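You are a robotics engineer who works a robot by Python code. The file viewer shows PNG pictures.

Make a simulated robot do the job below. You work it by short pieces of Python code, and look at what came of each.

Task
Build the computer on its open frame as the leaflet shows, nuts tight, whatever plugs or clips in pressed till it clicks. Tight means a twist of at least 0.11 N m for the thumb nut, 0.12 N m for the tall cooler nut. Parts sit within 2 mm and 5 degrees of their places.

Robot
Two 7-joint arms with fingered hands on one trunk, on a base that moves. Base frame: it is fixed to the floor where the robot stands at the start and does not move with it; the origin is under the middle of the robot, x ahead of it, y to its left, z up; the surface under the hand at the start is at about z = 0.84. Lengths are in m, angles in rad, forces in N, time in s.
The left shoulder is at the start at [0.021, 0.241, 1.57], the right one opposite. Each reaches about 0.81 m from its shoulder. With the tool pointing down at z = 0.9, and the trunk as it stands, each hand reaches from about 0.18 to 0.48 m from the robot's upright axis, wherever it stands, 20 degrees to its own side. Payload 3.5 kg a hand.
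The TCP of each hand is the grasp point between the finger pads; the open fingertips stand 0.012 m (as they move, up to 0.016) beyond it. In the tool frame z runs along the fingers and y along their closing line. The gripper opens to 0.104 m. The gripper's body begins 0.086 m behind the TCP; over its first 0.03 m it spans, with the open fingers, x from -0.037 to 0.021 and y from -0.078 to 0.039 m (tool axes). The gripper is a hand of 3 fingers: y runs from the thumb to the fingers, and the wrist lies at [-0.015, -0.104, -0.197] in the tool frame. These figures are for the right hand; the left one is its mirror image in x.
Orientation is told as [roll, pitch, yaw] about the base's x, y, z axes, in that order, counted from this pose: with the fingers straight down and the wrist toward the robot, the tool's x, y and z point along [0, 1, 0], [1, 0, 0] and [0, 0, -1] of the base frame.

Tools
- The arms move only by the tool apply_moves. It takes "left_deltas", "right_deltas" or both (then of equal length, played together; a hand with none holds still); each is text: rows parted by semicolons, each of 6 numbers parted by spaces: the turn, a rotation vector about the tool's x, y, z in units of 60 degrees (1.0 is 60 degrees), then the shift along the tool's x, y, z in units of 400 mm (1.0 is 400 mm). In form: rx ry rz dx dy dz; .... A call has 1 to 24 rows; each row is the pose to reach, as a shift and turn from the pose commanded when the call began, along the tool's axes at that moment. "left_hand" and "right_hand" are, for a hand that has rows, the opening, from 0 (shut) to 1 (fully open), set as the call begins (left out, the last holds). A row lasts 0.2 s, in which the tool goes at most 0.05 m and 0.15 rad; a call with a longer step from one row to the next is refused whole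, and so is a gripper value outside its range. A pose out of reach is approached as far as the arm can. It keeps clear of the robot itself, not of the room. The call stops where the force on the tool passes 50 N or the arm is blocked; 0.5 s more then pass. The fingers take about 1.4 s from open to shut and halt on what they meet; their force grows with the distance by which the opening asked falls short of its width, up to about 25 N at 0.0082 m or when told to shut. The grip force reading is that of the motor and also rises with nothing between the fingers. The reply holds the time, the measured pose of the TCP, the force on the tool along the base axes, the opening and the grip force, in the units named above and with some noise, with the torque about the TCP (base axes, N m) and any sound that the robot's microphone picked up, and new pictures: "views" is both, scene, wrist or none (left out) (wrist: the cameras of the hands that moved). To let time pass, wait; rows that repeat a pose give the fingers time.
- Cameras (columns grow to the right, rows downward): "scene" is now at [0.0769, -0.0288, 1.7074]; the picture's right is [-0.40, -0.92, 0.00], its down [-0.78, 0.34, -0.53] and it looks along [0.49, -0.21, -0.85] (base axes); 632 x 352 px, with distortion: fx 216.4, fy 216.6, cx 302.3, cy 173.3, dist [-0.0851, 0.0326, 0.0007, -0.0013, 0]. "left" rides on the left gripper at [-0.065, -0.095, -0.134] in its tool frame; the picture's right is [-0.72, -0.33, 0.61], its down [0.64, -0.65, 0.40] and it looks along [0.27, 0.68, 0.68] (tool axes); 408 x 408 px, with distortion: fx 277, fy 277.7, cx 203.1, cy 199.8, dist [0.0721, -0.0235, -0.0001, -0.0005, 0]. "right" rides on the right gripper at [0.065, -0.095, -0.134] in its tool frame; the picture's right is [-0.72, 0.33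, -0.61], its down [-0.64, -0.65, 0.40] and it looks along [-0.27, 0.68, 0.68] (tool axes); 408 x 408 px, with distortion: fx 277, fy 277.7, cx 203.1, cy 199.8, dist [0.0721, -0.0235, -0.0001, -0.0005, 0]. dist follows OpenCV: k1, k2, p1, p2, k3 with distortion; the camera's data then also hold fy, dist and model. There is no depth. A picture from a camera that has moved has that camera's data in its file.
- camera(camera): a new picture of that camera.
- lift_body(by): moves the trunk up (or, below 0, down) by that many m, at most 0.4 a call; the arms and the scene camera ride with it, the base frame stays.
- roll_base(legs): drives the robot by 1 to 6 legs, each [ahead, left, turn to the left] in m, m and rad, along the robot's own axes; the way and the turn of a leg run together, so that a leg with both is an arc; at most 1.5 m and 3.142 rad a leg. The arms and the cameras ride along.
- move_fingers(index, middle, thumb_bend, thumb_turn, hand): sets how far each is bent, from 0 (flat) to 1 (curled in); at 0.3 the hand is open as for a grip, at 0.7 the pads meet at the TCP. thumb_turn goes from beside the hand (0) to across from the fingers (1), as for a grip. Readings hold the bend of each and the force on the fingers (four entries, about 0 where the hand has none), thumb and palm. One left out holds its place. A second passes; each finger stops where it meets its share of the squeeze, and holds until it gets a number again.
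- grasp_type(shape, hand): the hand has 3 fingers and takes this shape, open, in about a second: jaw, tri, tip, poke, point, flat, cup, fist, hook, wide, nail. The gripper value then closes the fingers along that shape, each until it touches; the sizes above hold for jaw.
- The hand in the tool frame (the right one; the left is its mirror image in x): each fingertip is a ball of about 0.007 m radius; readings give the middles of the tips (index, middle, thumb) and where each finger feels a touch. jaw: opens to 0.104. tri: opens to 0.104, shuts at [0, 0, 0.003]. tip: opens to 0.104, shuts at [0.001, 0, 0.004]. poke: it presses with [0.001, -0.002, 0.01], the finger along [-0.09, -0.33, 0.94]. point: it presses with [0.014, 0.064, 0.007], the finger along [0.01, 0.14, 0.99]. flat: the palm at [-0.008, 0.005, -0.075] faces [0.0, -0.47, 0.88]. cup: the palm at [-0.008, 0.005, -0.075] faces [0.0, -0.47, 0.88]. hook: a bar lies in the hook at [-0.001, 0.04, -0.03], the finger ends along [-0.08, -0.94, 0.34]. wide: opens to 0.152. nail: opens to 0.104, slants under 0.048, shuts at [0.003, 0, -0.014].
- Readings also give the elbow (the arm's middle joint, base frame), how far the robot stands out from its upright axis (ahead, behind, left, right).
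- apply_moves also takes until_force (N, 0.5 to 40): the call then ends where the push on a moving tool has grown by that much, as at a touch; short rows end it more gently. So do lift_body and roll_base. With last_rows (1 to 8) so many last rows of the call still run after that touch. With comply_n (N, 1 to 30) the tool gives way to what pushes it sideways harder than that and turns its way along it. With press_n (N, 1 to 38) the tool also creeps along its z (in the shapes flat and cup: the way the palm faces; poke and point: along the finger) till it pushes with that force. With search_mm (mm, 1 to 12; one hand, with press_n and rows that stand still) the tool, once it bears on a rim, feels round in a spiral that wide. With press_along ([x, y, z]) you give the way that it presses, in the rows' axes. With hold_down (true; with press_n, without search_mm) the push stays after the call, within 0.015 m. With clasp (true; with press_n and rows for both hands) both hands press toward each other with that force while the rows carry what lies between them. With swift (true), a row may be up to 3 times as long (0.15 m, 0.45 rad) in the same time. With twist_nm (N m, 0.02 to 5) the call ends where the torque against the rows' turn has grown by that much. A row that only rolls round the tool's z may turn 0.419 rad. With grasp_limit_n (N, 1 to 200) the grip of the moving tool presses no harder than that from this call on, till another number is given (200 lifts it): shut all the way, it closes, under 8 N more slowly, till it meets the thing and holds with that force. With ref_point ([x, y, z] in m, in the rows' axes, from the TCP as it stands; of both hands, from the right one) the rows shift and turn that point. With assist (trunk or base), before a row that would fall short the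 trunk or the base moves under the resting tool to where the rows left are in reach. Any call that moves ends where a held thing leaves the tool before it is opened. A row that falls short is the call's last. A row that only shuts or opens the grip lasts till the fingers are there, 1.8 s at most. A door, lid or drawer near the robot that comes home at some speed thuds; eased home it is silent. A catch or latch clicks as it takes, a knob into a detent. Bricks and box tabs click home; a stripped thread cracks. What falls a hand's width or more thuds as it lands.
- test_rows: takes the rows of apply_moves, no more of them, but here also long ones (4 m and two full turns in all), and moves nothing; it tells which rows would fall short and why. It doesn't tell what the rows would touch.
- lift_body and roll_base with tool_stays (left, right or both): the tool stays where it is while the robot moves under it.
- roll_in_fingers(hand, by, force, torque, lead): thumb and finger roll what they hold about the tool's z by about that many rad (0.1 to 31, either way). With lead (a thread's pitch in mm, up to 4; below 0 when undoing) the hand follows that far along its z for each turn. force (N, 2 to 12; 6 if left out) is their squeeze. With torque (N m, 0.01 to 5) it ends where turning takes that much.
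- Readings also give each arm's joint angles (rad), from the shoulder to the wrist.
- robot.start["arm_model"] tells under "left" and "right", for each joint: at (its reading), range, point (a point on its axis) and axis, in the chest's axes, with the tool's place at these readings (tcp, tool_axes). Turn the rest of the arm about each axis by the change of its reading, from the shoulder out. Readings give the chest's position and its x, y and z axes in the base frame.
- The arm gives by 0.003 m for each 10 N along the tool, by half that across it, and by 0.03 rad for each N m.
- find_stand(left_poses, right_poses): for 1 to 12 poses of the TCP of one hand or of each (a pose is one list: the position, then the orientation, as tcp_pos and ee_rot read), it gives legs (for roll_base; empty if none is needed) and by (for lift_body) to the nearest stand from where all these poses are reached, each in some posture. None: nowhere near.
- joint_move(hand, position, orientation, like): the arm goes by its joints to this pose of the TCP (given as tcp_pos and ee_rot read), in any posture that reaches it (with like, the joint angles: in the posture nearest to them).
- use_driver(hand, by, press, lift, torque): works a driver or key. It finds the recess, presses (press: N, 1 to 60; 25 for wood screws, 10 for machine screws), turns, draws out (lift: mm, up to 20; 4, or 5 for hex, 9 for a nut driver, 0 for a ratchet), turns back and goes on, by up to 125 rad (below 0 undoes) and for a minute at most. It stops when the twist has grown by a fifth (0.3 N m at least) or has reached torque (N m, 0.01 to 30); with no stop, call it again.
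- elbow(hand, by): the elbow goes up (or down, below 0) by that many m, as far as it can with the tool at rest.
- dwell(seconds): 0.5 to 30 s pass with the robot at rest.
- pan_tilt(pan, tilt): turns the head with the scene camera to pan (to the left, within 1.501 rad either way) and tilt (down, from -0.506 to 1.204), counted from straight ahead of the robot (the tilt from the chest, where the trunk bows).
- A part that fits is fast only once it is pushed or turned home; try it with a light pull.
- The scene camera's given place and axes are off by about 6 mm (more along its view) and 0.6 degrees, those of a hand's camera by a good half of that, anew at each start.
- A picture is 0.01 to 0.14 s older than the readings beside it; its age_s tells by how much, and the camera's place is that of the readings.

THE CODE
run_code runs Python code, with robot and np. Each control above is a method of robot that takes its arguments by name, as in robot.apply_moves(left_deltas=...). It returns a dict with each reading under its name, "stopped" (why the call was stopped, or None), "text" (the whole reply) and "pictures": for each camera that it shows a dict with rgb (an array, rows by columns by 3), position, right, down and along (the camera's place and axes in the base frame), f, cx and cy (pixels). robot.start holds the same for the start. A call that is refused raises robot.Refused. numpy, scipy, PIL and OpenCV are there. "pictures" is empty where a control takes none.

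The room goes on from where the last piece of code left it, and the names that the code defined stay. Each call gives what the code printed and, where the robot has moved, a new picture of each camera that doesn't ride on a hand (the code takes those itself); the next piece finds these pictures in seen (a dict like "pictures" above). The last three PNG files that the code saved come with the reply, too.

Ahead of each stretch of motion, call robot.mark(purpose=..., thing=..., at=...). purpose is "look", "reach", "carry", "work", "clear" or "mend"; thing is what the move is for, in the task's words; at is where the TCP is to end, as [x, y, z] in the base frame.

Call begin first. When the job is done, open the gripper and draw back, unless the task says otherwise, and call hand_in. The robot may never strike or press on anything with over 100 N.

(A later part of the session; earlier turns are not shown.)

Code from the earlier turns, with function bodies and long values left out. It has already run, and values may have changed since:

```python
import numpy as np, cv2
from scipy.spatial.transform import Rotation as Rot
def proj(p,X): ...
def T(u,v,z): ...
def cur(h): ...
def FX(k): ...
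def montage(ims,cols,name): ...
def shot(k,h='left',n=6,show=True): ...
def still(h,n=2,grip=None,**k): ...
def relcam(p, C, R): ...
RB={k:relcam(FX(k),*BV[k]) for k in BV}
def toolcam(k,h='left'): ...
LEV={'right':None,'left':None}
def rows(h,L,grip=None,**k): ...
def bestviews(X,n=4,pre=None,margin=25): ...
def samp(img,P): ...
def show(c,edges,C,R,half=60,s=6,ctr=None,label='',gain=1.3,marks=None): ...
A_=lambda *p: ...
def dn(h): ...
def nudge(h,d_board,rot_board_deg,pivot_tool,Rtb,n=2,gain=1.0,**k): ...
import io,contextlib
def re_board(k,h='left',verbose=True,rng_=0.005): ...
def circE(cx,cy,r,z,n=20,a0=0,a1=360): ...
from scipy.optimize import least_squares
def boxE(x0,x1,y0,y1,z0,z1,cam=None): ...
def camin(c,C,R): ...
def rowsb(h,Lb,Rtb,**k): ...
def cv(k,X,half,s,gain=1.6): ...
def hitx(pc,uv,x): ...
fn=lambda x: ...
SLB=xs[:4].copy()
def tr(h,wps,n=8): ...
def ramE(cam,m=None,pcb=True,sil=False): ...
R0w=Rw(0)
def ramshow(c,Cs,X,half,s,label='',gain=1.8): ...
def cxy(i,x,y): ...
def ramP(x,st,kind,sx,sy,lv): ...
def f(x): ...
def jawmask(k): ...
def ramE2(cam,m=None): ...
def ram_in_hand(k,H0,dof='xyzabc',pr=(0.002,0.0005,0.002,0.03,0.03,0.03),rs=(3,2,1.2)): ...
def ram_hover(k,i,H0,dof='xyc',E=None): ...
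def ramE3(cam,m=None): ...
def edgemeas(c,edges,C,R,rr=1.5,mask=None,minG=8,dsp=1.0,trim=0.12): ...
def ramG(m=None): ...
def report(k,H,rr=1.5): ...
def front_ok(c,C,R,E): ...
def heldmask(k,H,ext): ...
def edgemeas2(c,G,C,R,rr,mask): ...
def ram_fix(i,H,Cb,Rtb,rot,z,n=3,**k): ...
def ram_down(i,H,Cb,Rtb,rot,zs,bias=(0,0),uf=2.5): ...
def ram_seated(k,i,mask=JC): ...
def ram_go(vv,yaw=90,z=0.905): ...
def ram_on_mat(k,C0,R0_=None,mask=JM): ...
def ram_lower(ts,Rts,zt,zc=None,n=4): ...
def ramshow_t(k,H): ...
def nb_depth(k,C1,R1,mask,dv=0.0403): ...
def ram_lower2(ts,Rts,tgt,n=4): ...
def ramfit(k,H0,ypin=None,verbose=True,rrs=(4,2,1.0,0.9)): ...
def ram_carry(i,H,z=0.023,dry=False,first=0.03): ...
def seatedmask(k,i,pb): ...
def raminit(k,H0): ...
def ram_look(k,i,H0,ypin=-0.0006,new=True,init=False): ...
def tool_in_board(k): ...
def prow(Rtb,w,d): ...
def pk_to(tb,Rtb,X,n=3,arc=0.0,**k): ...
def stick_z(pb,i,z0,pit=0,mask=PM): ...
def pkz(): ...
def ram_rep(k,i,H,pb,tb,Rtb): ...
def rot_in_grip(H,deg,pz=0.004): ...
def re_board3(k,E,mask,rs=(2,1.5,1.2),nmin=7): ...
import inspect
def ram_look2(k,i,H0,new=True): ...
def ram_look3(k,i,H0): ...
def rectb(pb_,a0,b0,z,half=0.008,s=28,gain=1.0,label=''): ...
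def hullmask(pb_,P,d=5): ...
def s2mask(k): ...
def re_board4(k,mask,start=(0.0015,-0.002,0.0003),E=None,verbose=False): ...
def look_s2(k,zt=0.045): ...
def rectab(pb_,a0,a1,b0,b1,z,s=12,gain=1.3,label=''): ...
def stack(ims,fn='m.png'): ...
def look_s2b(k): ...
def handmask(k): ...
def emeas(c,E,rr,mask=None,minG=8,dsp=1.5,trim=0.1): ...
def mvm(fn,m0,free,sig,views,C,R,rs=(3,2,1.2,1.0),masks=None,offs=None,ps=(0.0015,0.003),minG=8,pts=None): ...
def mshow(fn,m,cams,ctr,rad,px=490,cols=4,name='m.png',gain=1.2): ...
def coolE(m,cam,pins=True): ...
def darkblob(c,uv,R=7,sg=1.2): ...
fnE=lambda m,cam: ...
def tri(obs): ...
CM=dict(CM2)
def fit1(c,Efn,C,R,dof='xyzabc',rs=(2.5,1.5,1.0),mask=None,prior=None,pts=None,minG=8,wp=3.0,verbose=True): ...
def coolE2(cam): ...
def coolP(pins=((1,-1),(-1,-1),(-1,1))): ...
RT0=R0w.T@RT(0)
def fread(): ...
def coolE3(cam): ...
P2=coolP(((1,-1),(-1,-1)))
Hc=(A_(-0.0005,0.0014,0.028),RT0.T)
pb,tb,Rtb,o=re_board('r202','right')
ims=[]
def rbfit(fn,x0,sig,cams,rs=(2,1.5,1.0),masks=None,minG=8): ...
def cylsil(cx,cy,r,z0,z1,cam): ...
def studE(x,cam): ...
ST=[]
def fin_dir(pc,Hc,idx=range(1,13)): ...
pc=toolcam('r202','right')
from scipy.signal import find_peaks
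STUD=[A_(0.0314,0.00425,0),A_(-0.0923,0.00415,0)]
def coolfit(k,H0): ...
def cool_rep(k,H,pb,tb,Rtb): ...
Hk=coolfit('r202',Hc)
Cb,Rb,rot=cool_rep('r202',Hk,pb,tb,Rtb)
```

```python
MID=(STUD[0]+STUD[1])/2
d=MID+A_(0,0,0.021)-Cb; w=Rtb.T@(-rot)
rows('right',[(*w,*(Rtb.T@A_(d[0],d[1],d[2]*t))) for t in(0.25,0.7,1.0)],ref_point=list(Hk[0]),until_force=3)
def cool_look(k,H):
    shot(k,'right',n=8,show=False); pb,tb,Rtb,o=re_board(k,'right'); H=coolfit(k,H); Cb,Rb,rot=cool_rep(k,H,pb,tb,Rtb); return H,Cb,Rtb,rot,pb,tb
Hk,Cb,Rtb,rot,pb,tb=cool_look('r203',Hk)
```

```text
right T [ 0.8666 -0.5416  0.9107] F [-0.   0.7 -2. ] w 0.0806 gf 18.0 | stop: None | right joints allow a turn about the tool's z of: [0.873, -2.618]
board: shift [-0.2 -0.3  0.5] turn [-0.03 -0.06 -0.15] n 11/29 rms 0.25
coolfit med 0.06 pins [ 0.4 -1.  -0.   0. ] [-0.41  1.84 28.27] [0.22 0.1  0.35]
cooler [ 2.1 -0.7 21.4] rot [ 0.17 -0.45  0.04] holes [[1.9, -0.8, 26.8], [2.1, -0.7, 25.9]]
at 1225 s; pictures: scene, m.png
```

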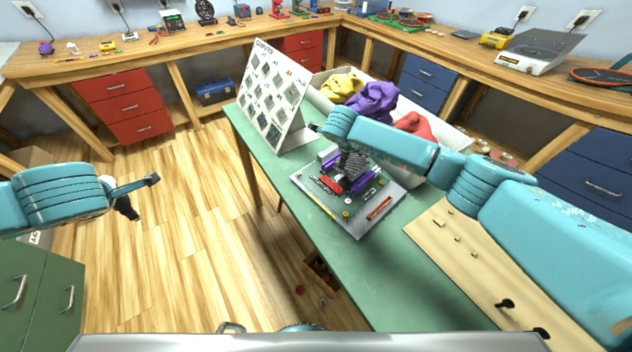

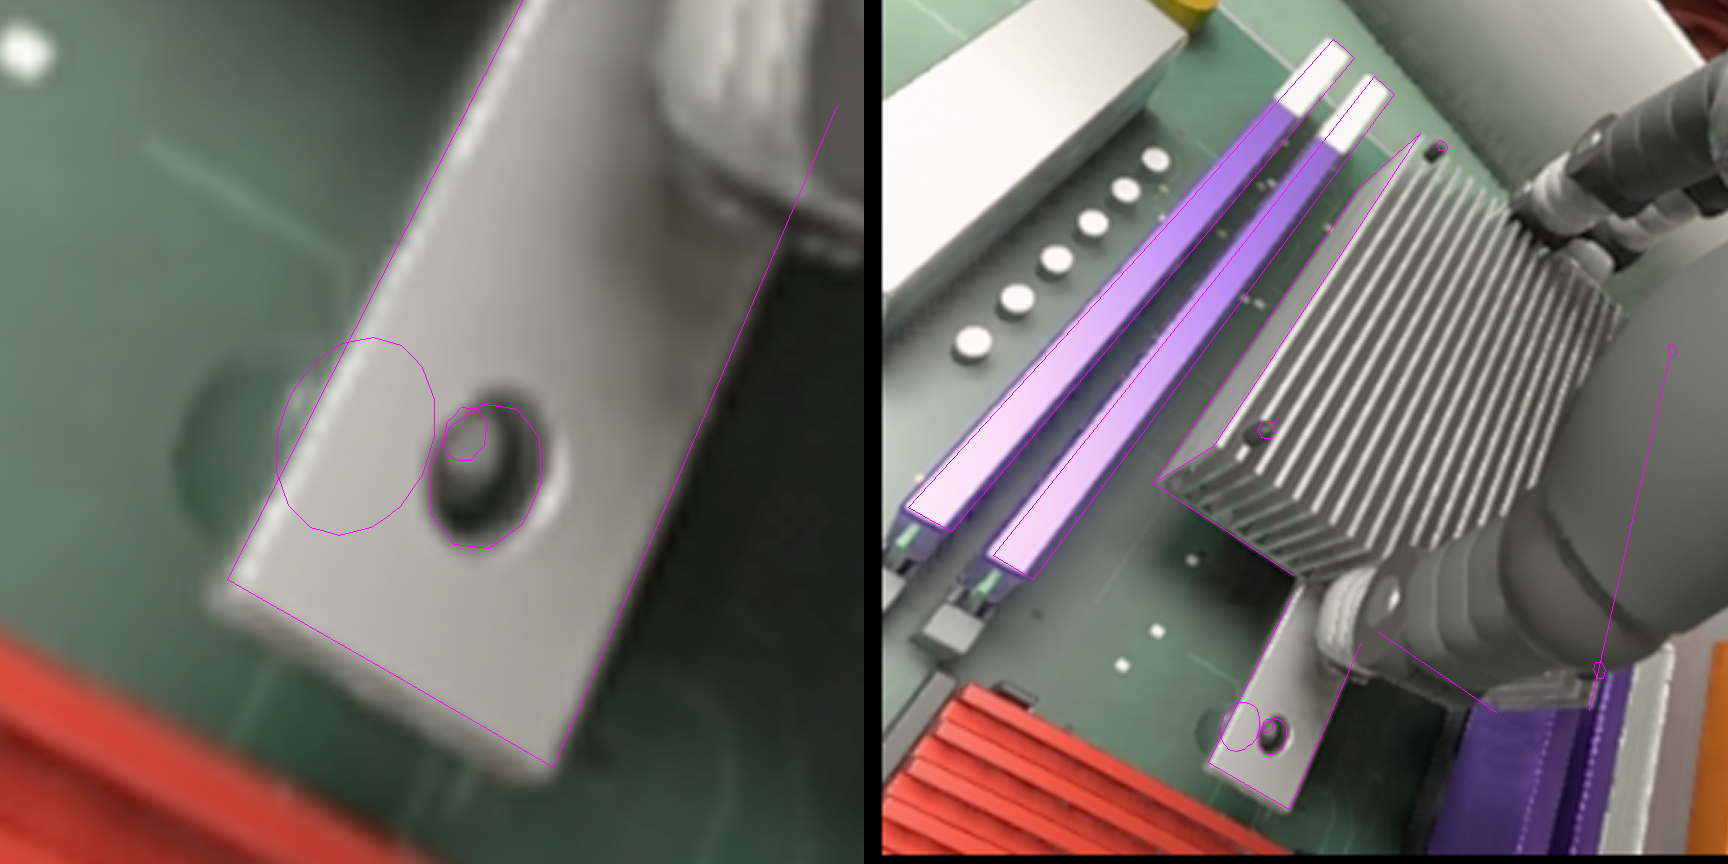

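```python
nudge('right',A_(-0.0016,0.0005,-0.001),A_(-0.1,0.3,0),Hk[0],Rtb,n=2,until_force=3)
Hk,Cb,Rtb,rot,pb,tb=cool_look('r204',Hk)
```

```text
right T [ 0.8661 -0.541   0.9102] F [-1.  -0.1 -2.5] w 0.0806 gf 18.0 | stop: None | right joints allow a turn about the tool's z of: [0.873, -2.618]
board: shift [1.  1.  1.4] turn [-0.01 -0.14 -0.18] n 10/29 rms 0.21
coolfit med 0.05 pins [ 0.3 -0.8 -0.1  0.1] [-0.44  1.83 28.33] [0.24 0.16 0.36]
cooler [ 0.9  0.2 20.8] rot [-0.27 -0.12  0.13] holes [[0.8, 0.3, 25.9], [1.0, 0.1, 25.6]]
at 1226 s; pictures: scene, m.png
```

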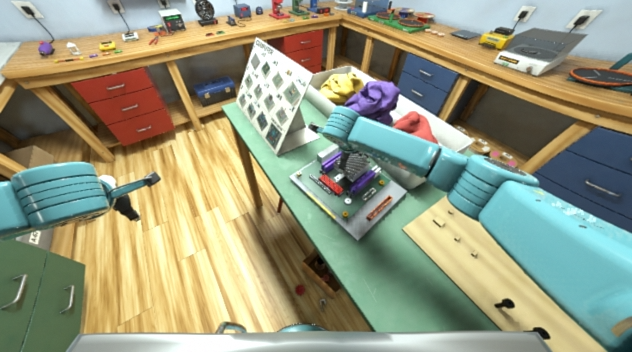

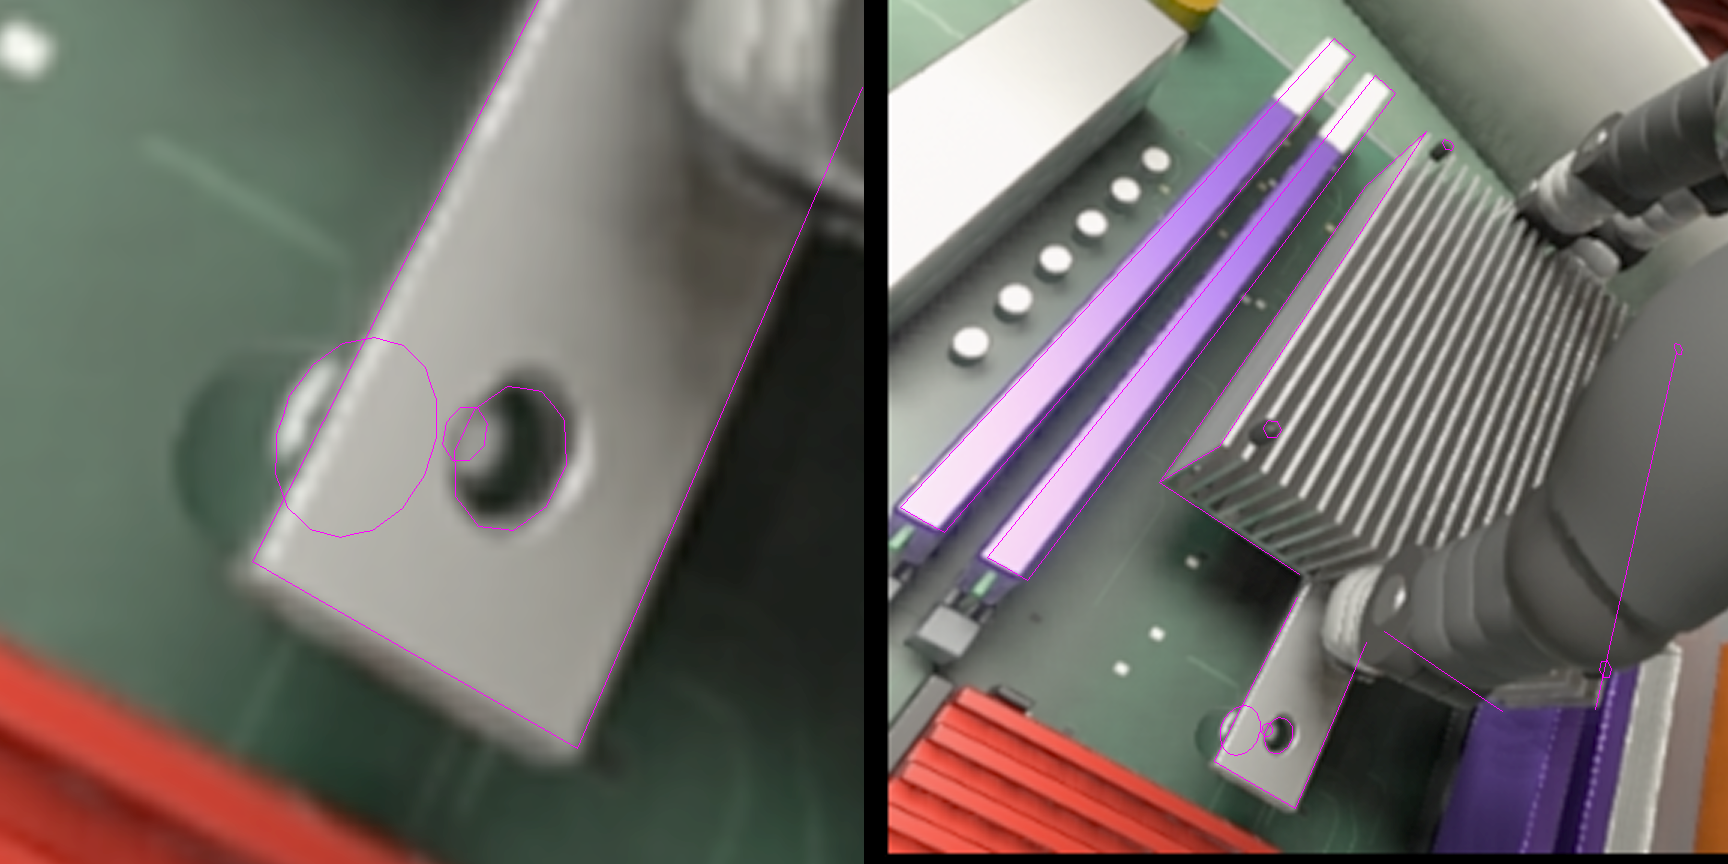

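```python
rowsb('right',[(-0.6,-0.4,-z) for z in(0.8,2.5,4.5,7,10,12,14,15.5)],Rtb,until_force=4)
Hk,Cb,Rtb,rot,pb,tb=cool_look('r205',Hk); fread()
```

```text
right T [ 0.8637 -0.5416  0.8975] F [ 1.   0.5 -1.8] w 0.0805 gf 18.2 | stop: stopped in row 8 (right hand): the force on the tool changed by as much as was asked; the commanded pose now lies on the row's line, as far along as the tool got | right joints allow a turn about the tool's z of: [0.873, -2.618] / stopped in row 8 (right hand): the force on the tool changed by as much as was asked; the commanded pose now lies on the row's line, as far along as the tool got
board: shift [1.  0.8 0.8] turn [-0.02 -0.11 -0.26] n 12/29 rms 0.24
coolfit med 0.06 pins [ 0.1 -0.5 -0.1  0.2] [-0.6   1.76 28.32] [0.04 0.15 0.28]
cooler [0.1 0.3 8.4] rot [-0.4   0.04  0.11] holes [[0.0, 0.4, 13.3], [0.2, 0.2, 13.4]]
['right_wrist_force: [1.1, 0.1, -1.8]', 'right_ft_torque: [-0.01, 0.04, 0.04]', 'right_gripper_width: 0.0805', 'right_finger_force: 18.2', 'right_finger forces: [5.1, 9.0, 0.1, 0.1, 14.7, 0.0]', 'right_fingertips: [[0.0066, 0.0476, 0.0056], [-0.0105, 0.0461, 0.0039], [0.0002, -0.0428, 0.0027]]', 'right_touch: [[0.0071, 0.0418, -0.0083], [-0.0105, 0.0415, 0.0039], [0.0003, -0.0379, 0.0033]]']
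at 1228 s; pictures: scene, m.png
```

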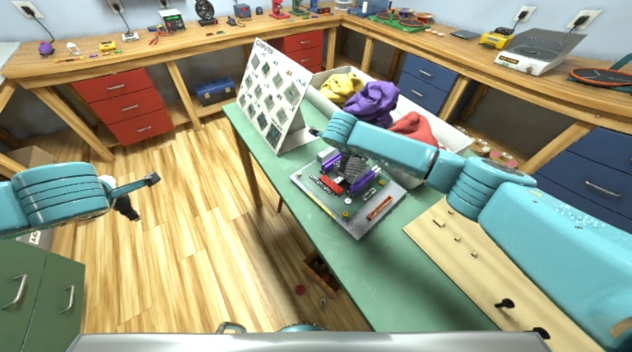

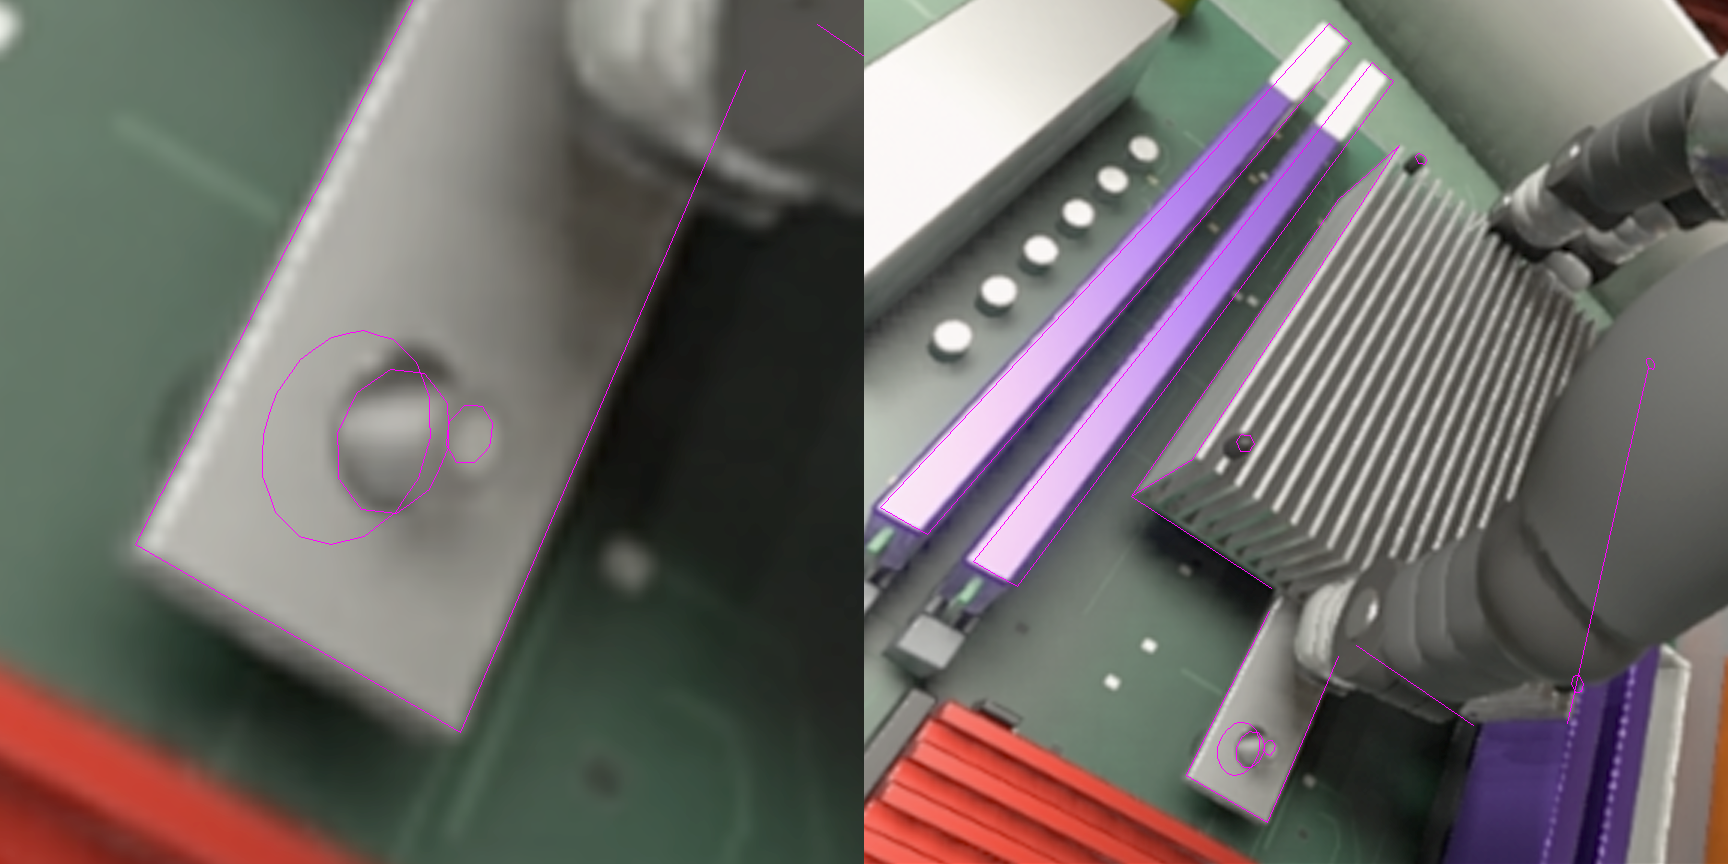

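```python
robot.mark(purpose='work',thing='cooler',at=list(cur('right')[0]))
still('right',4,press_n=4,press_along=dn('right'))
Hk,Cb,Rtb,rot,pb,tb=cool_look('r206',Hk); fread()
import types
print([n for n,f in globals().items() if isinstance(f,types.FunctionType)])
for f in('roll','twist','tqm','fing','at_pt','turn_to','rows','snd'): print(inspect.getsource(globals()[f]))
```

```text
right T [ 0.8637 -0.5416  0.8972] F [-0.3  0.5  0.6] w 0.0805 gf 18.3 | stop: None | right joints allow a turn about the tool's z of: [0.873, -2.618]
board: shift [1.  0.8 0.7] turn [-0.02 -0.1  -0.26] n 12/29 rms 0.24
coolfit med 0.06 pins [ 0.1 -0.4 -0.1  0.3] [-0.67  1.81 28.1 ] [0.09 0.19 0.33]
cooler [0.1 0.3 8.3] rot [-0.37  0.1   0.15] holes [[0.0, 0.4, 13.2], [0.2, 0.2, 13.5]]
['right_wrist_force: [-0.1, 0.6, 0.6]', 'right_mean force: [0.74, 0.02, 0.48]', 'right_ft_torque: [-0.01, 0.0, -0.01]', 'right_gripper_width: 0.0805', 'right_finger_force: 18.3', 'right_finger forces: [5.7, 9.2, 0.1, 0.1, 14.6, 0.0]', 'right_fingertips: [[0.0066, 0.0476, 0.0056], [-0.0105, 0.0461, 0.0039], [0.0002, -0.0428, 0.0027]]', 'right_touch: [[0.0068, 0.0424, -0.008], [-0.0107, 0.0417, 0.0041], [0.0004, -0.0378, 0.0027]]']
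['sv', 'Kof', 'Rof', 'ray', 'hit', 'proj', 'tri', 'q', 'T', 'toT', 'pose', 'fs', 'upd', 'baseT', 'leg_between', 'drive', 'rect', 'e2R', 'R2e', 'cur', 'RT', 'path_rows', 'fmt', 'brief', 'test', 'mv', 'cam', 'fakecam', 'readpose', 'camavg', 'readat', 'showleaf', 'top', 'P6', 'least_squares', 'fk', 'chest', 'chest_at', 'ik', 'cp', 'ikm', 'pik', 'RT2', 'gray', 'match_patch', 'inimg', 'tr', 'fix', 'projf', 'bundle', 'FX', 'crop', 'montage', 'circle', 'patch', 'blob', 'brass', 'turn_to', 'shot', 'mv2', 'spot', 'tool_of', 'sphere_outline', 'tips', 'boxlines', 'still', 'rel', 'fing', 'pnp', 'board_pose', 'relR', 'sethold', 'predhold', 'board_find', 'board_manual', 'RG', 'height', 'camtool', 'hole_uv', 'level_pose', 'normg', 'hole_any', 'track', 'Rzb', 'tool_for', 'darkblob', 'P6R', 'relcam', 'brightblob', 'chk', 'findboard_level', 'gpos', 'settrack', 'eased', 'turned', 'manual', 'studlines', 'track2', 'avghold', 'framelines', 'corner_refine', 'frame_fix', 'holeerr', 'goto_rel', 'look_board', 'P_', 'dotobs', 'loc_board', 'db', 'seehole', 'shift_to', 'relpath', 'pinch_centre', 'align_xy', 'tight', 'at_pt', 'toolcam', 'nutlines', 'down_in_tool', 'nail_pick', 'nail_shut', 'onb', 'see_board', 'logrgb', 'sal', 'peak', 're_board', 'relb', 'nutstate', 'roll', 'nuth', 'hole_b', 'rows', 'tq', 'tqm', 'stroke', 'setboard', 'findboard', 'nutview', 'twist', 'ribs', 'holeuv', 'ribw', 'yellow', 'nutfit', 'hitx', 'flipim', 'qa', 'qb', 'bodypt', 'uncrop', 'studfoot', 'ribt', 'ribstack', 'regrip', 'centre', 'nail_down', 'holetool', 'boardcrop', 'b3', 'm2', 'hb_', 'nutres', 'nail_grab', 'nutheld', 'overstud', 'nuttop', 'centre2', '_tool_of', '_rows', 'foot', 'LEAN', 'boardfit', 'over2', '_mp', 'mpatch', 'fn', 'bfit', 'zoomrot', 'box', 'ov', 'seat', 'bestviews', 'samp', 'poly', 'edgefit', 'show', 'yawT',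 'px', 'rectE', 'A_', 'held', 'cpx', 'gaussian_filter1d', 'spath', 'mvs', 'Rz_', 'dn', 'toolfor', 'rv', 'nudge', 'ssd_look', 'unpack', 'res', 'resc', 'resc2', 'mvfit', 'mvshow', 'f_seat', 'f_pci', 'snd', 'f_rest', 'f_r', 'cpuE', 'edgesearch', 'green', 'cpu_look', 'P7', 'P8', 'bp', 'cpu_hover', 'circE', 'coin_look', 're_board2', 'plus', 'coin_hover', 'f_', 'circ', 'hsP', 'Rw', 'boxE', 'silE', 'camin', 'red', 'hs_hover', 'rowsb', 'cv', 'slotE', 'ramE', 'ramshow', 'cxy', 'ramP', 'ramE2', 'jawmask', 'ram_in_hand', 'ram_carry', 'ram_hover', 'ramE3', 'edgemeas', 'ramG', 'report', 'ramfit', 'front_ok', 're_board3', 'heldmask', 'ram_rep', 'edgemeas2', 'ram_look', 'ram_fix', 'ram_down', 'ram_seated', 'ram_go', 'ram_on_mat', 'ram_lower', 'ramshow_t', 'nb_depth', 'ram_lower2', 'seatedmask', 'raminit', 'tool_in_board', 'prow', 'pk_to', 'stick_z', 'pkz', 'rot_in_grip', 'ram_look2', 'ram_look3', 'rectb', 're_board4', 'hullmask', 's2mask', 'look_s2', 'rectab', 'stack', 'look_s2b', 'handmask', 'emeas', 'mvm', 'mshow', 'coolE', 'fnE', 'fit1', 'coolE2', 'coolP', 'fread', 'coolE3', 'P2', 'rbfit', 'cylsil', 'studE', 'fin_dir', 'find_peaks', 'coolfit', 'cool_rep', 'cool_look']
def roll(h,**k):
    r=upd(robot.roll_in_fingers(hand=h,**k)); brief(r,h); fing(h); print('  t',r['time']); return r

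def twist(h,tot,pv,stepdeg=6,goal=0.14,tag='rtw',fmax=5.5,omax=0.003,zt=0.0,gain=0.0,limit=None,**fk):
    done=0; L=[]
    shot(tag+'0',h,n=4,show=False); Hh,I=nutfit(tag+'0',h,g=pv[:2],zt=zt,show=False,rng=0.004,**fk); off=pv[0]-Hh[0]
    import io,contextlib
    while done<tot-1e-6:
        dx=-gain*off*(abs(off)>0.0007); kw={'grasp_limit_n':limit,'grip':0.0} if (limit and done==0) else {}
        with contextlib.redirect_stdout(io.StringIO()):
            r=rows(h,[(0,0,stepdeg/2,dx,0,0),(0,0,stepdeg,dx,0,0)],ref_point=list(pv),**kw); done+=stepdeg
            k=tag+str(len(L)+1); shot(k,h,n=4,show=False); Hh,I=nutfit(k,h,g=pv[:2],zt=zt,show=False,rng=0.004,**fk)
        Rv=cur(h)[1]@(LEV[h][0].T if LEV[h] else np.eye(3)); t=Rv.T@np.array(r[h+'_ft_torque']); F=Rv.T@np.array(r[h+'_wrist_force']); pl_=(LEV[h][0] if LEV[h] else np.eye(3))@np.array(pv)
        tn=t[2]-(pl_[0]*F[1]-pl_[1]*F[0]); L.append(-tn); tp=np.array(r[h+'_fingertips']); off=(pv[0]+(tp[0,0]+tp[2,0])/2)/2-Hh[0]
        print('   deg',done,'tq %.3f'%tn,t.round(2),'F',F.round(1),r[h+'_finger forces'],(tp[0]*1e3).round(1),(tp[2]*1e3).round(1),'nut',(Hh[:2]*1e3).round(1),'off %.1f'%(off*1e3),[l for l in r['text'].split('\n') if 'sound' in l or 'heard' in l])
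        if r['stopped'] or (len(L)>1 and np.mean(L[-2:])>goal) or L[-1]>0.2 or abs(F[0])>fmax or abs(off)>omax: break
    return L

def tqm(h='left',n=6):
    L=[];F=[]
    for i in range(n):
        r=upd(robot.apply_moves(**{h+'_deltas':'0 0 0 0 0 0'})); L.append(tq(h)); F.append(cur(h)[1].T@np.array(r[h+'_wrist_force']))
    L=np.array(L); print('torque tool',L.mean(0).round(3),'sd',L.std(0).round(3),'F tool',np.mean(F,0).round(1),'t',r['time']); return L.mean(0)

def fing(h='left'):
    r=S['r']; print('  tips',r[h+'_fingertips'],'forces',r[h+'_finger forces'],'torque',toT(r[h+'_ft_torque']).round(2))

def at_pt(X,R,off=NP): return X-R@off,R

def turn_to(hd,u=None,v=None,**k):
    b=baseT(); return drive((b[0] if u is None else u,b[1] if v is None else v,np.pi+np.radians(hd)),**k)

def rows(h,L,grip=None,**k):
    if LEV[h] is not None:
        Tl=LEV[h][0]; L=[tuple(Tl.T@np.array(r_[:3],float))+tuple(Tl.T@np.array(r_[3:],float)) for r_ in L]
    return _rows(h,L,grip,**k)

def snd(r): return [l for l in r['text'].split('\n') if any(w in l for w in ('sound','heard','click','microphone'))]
at 1229 s; pictures: scene, m.png
```

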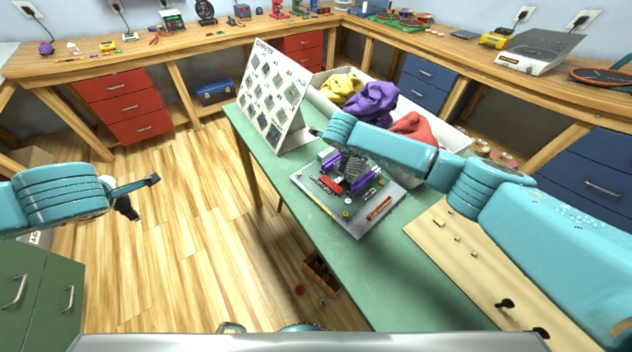

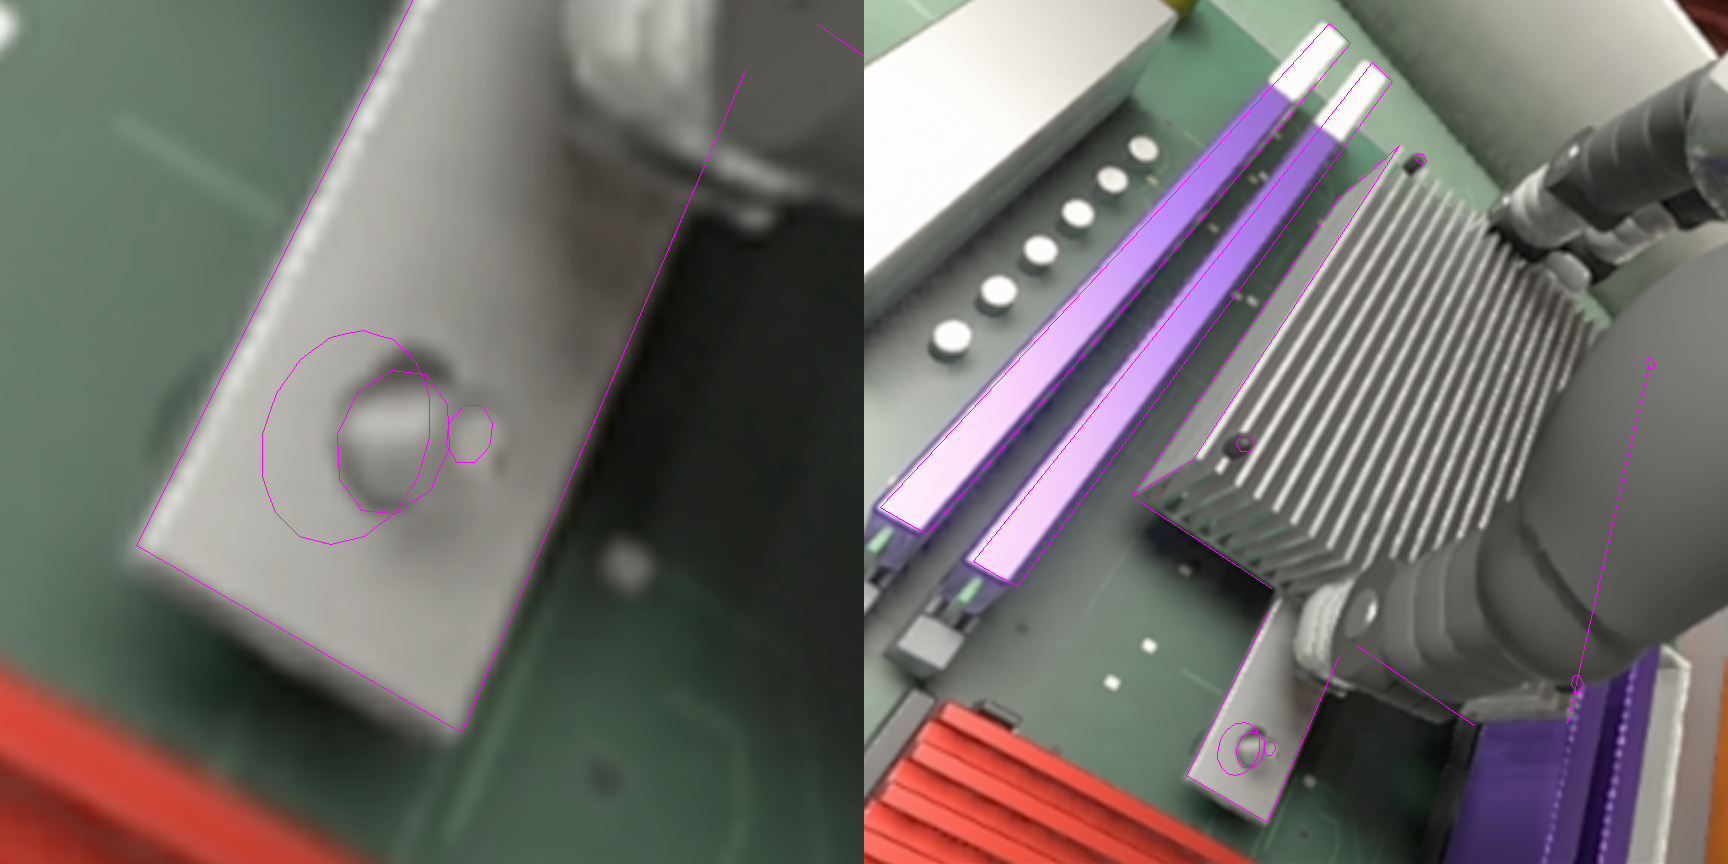

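```python
Xn=T(0.823,-0.069,0.868); Xn2=T(0.823,-0.014,0.868)
for X in(Xn,Xn2): print([(round(d,3),k) for d,k,uv in bestviews(X)[:14]])
ks=[k for d,k,uv in bestviews(Xn2)[:14]]
ims=[]
for k in['r135','r136','r143','r147','r150','r180','r164','r96']:
    c=FX(k); X=(Xn+Xn2)/2; d=np.linalg.norm(c['position']-X); half=int(277*0.045/d); ims.append(cv(k,X,half,max(1,int(round(250/half))),gain=1.8).resize((490,490)))
montage(ims,4,'m.png')
print(LEV)
```

```text
[(np.float64(0.19), 'r65'), (np.float64(0.19), 'N21'), (np.float64(0.19), 'N16'), (np.float64(0.19), 'N17'), (np.float64(0.191), 'r64'), (np.float64(0.191), 'N15'), (np.float64(0.195), 'N18'), (np.float64(0.196), 'N22'), (np.float64(0.197), 'r66'), (np.float64(0.208), 'N251'), (np.float64(0.211), 'N250'), (np.float64(0.214), 'N14'), (np.float64(0.219), 'N26'), (np.float64(0.228), 'r63')]
[(np.float64(0.152), 'r65'), (np.float64(0.153), 'r64'), (np.float64(0.162), 'r66'), (np.float64(0.198), 'r63'), (np.float64(0.219), 'r136'), (np.float64(0.22), 'N251'), (np.float64(0.22), 'N14'), (np.float64(0.222), 'N250'), (np.float64(0.223), 'r137'), (np.float64(0.23), 'N26'), (np.float64(0.243), 'r151'), (np.float64(0.244), 'r150'), (np.float64(0.252), 'r149'), (np.float64(0.254), 'r146')]
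{'right': None, 'left': None}
at 1229 s; pictures: m.png
```

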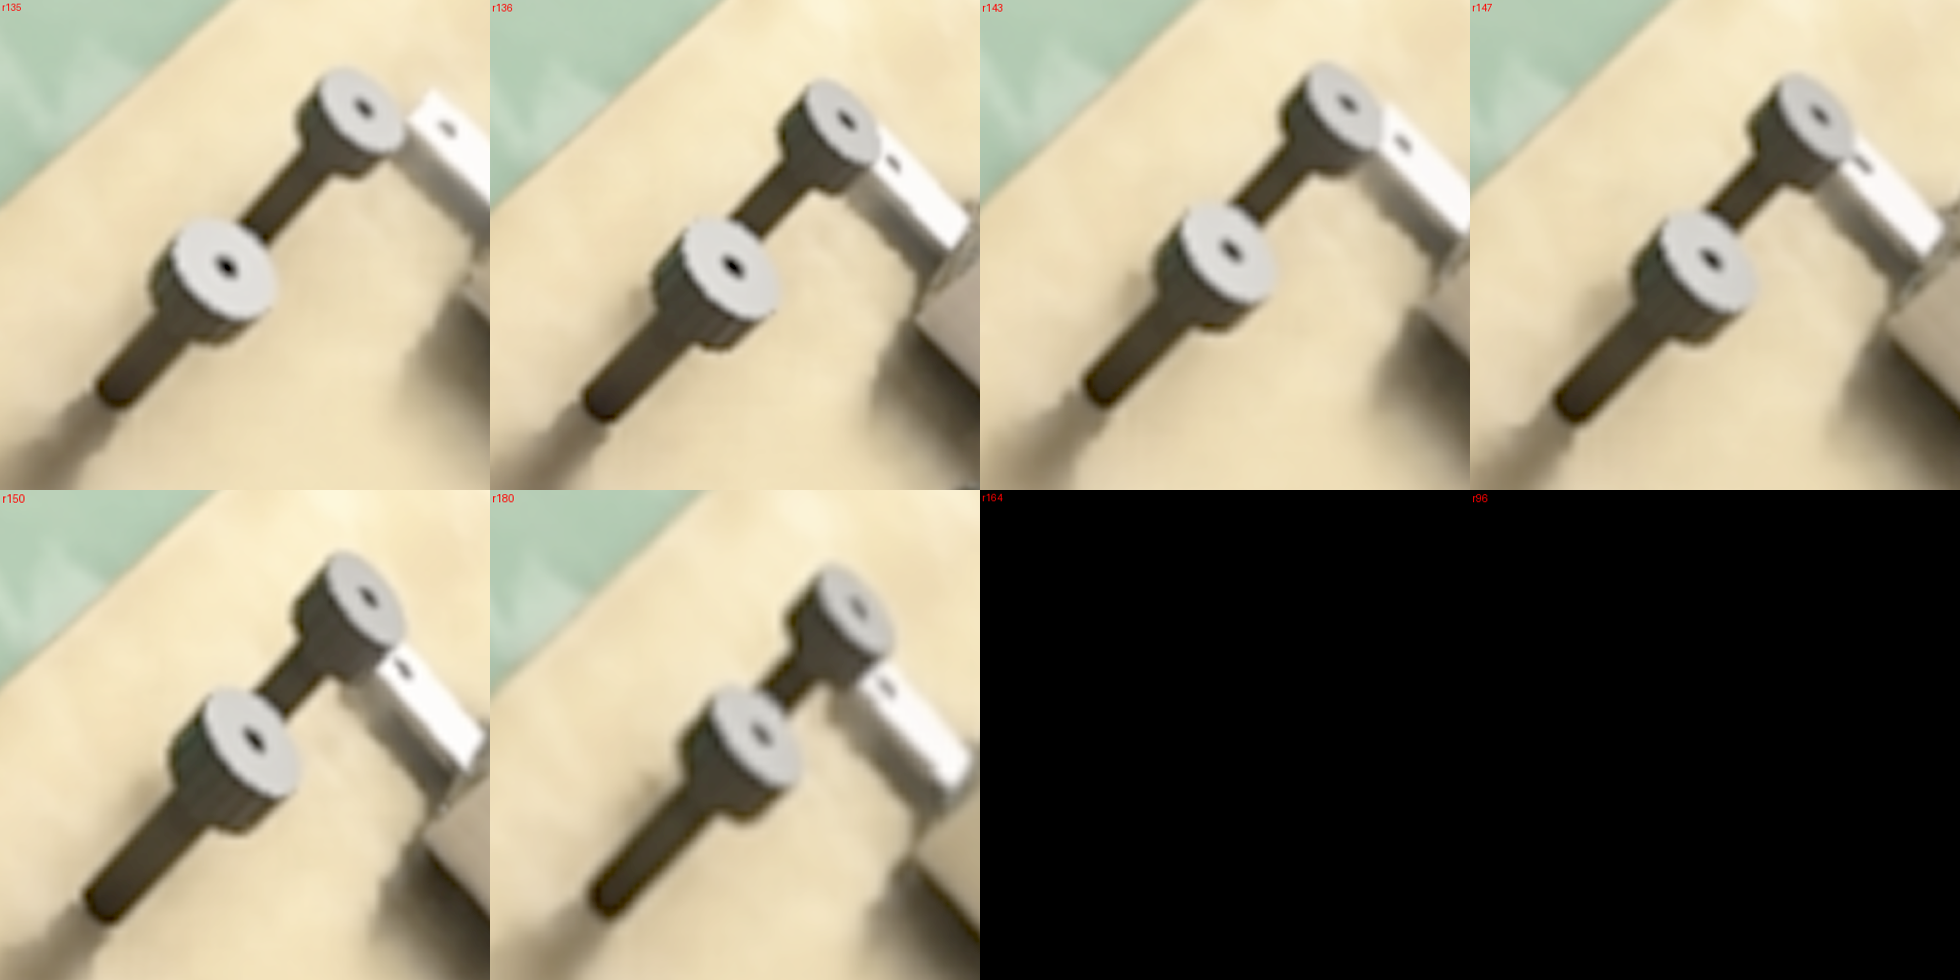

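```python
NM_=dict(rh=0.009,rs=0.0035,zh=0.038,zt=0.048,dv=0.055,du=0.0)
def tnE(m,cam,c0=(0,0),hole=False):
    cx,cy=c0; a0=np.degrees(np.arctan2(cam[1]-cy,cam[0]-cx))
    E=circE(cx,cy,m['rh'],m['zt'],20)+circE(cx,cy,m['rh'],m['zh'],6,a0-85,a0-30)+circE(cx,cy,m['rh'],m['zh'],6,a0+30,a0+85)+cylsil(cx,cy,m['rh'],m['zh'],m['zt'],cam)
    E+=cylsil(cx,cy,m['rs'],0.002,0.020,cam)+circE(cx,cy,m['rs'],0,6,a0-85,a0+85)
    return E
tn2=lambda m,cam:tnE(m,cam)+tnE(m,cam,(m['du'],m['dv']))
CN=T(0.823,-0.069,0.8455)
vs=['r65','r64','r63','N21','N16','N14','r135','r136','r143','r150','r180']
mshow(tn2,NM_,{k:relcam(FX(k),CN,R0w) for k in vs},(0,0.027,0.025),0.06,gain=1.6)
```

```text
at 1229 s; pictures: m.png
```

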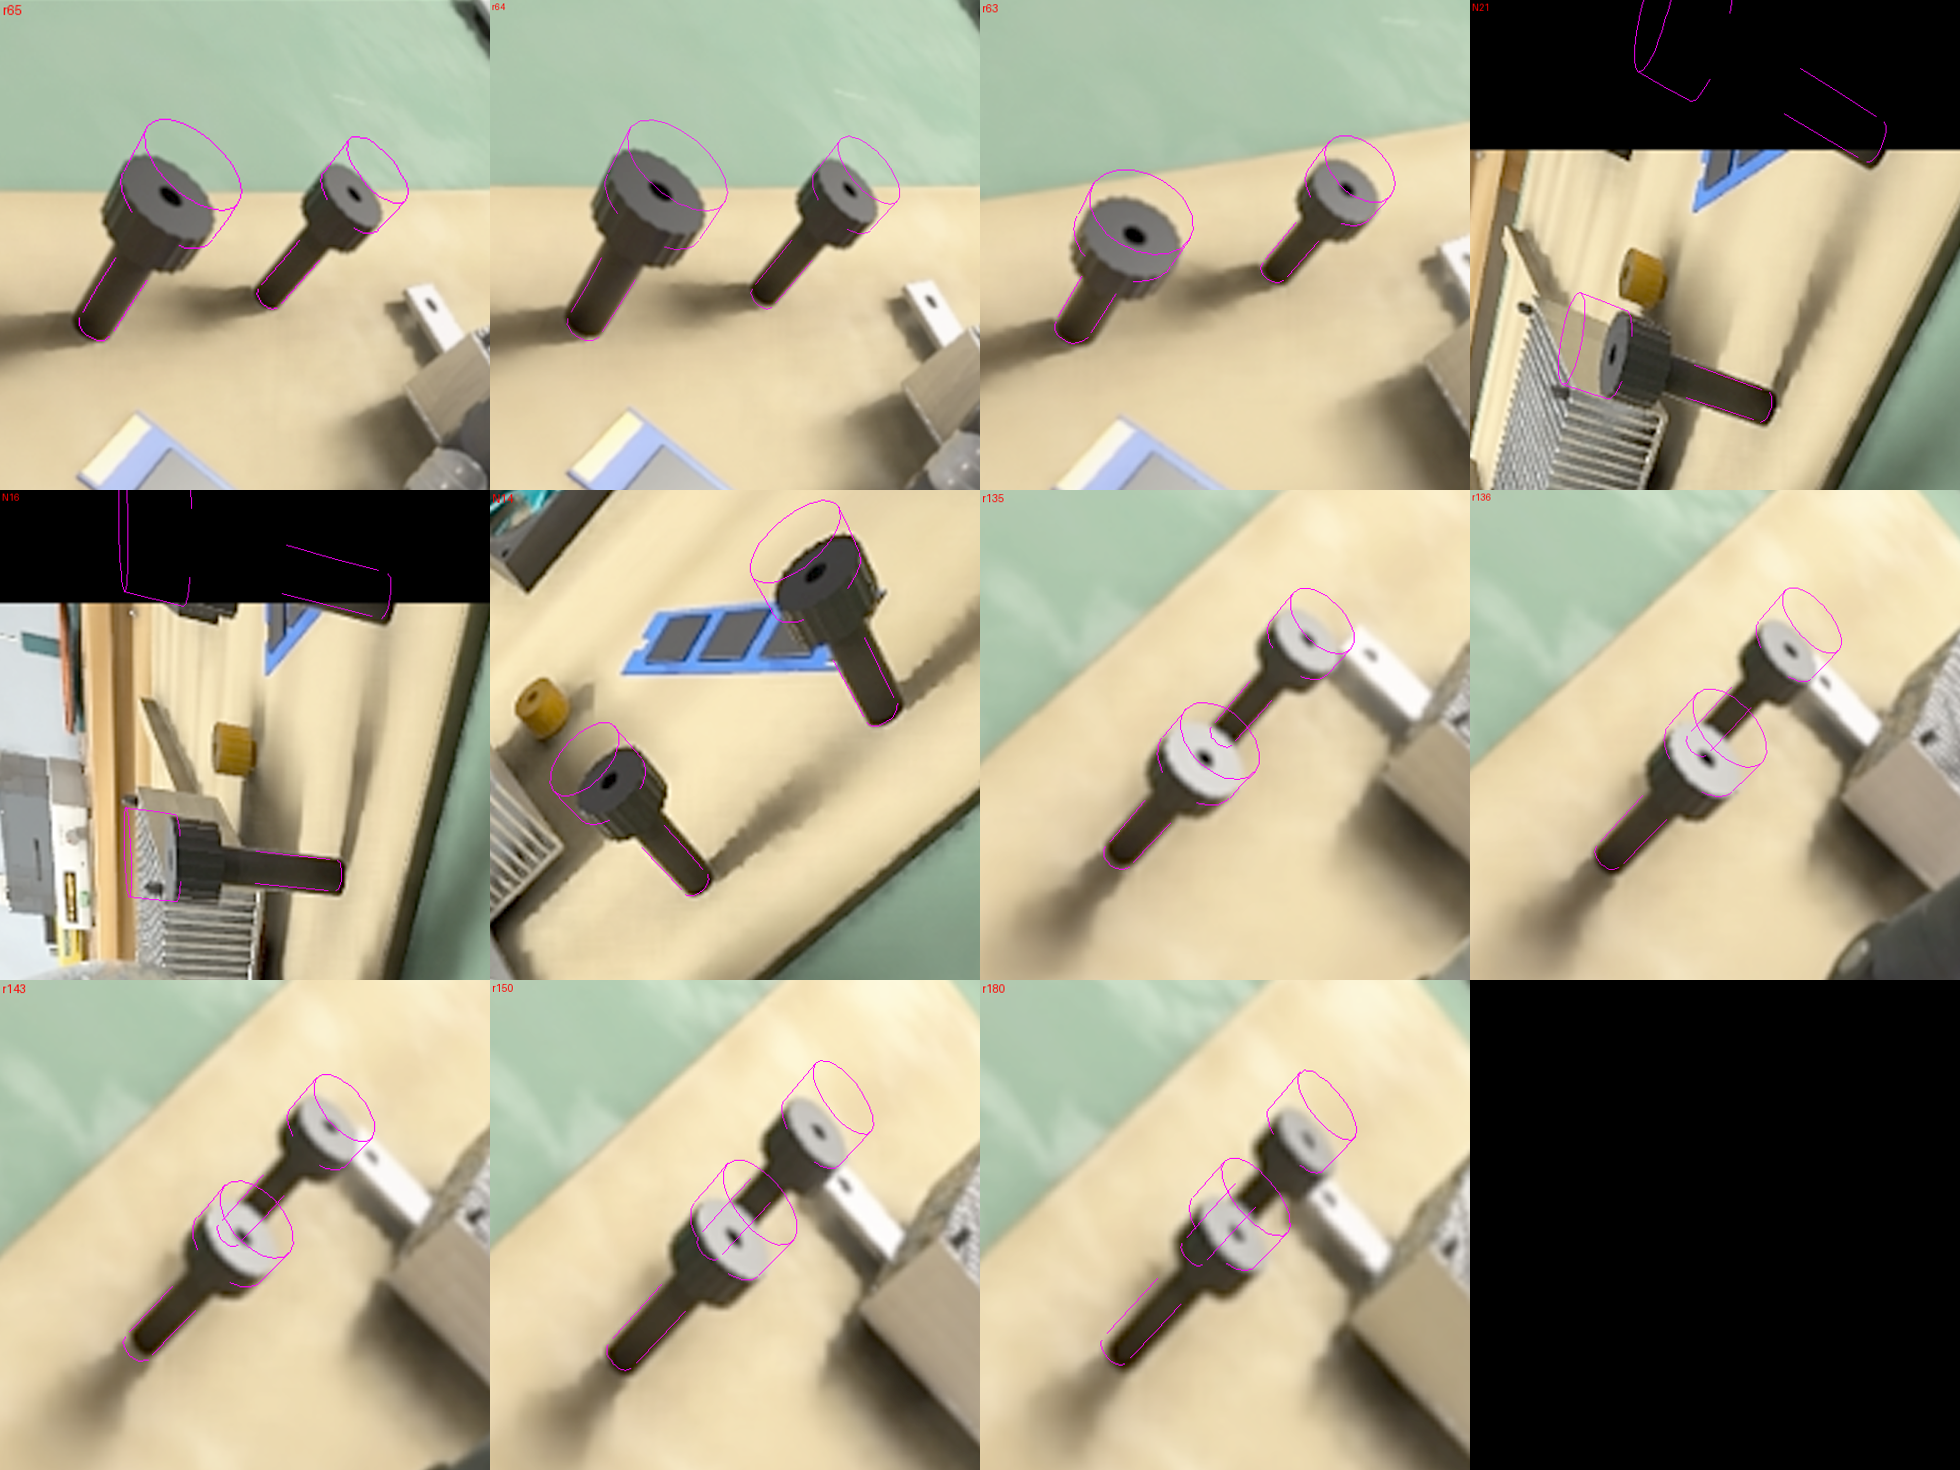

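```python
NM_.update(zh=0.028,zt=0.038,rs=0.0038)
vs=['r65','r64','r63','N21','N16','N14','r135','r150']
zm=np.zeros((408,408),bool)
NM1,offs,cams=mvm(tn2,NM_,['rh','rs','zh','zt','dv','du'],0.002,vs,CN,R0w,rs=(4,2.5,1.5,1.0),ps=(0.0015,0.001),minG=14)
for k in vs: print(k,(offs[k][:3]*1e3).round(1),np.degrees(offs[k][3:]).round(2))
mshow(tn2,NM1,cams,(0,0.027,0.025),0.055,gain=1.6)
```

```text
n 1437 med 0.10 {'rh': np.float64(8.82), 'rs': np.float64(4.14), 'zh': np.float64(30.14), 'zt': np.float64(39.72), 'dv': np.float64(54.87), 'du': np.float64(0.14)}
mean off [ 0.1 -0.  -0. ] [-0.01 -0.   -0.  ]
r65 [0.3 0.9 0.1] [-0.01 -0.01 -0.01]
r64 [ 0.8 -0.   0.9] [-0.01  0.    0.  ]
r63 [-0.3 -0.8 -0.3] [-0.   -0.01  0.01]
N21 [ 0.5  0.1 -0.7] [-0. -0. -0.]
N16 [ 0.4 -0.2 -0.6] [-0.01 -0.   -0.  ]
N14 [0.1 1.  0.1] [-0.02  0.   -0.  ]
r135 [-0.  -1.3  0.5] [-0.01  0.    0.  ]
r150 [-0.8  0.1 -0.6] [-0. -0.  0.]
at 1229 s; pictures: m.png
```

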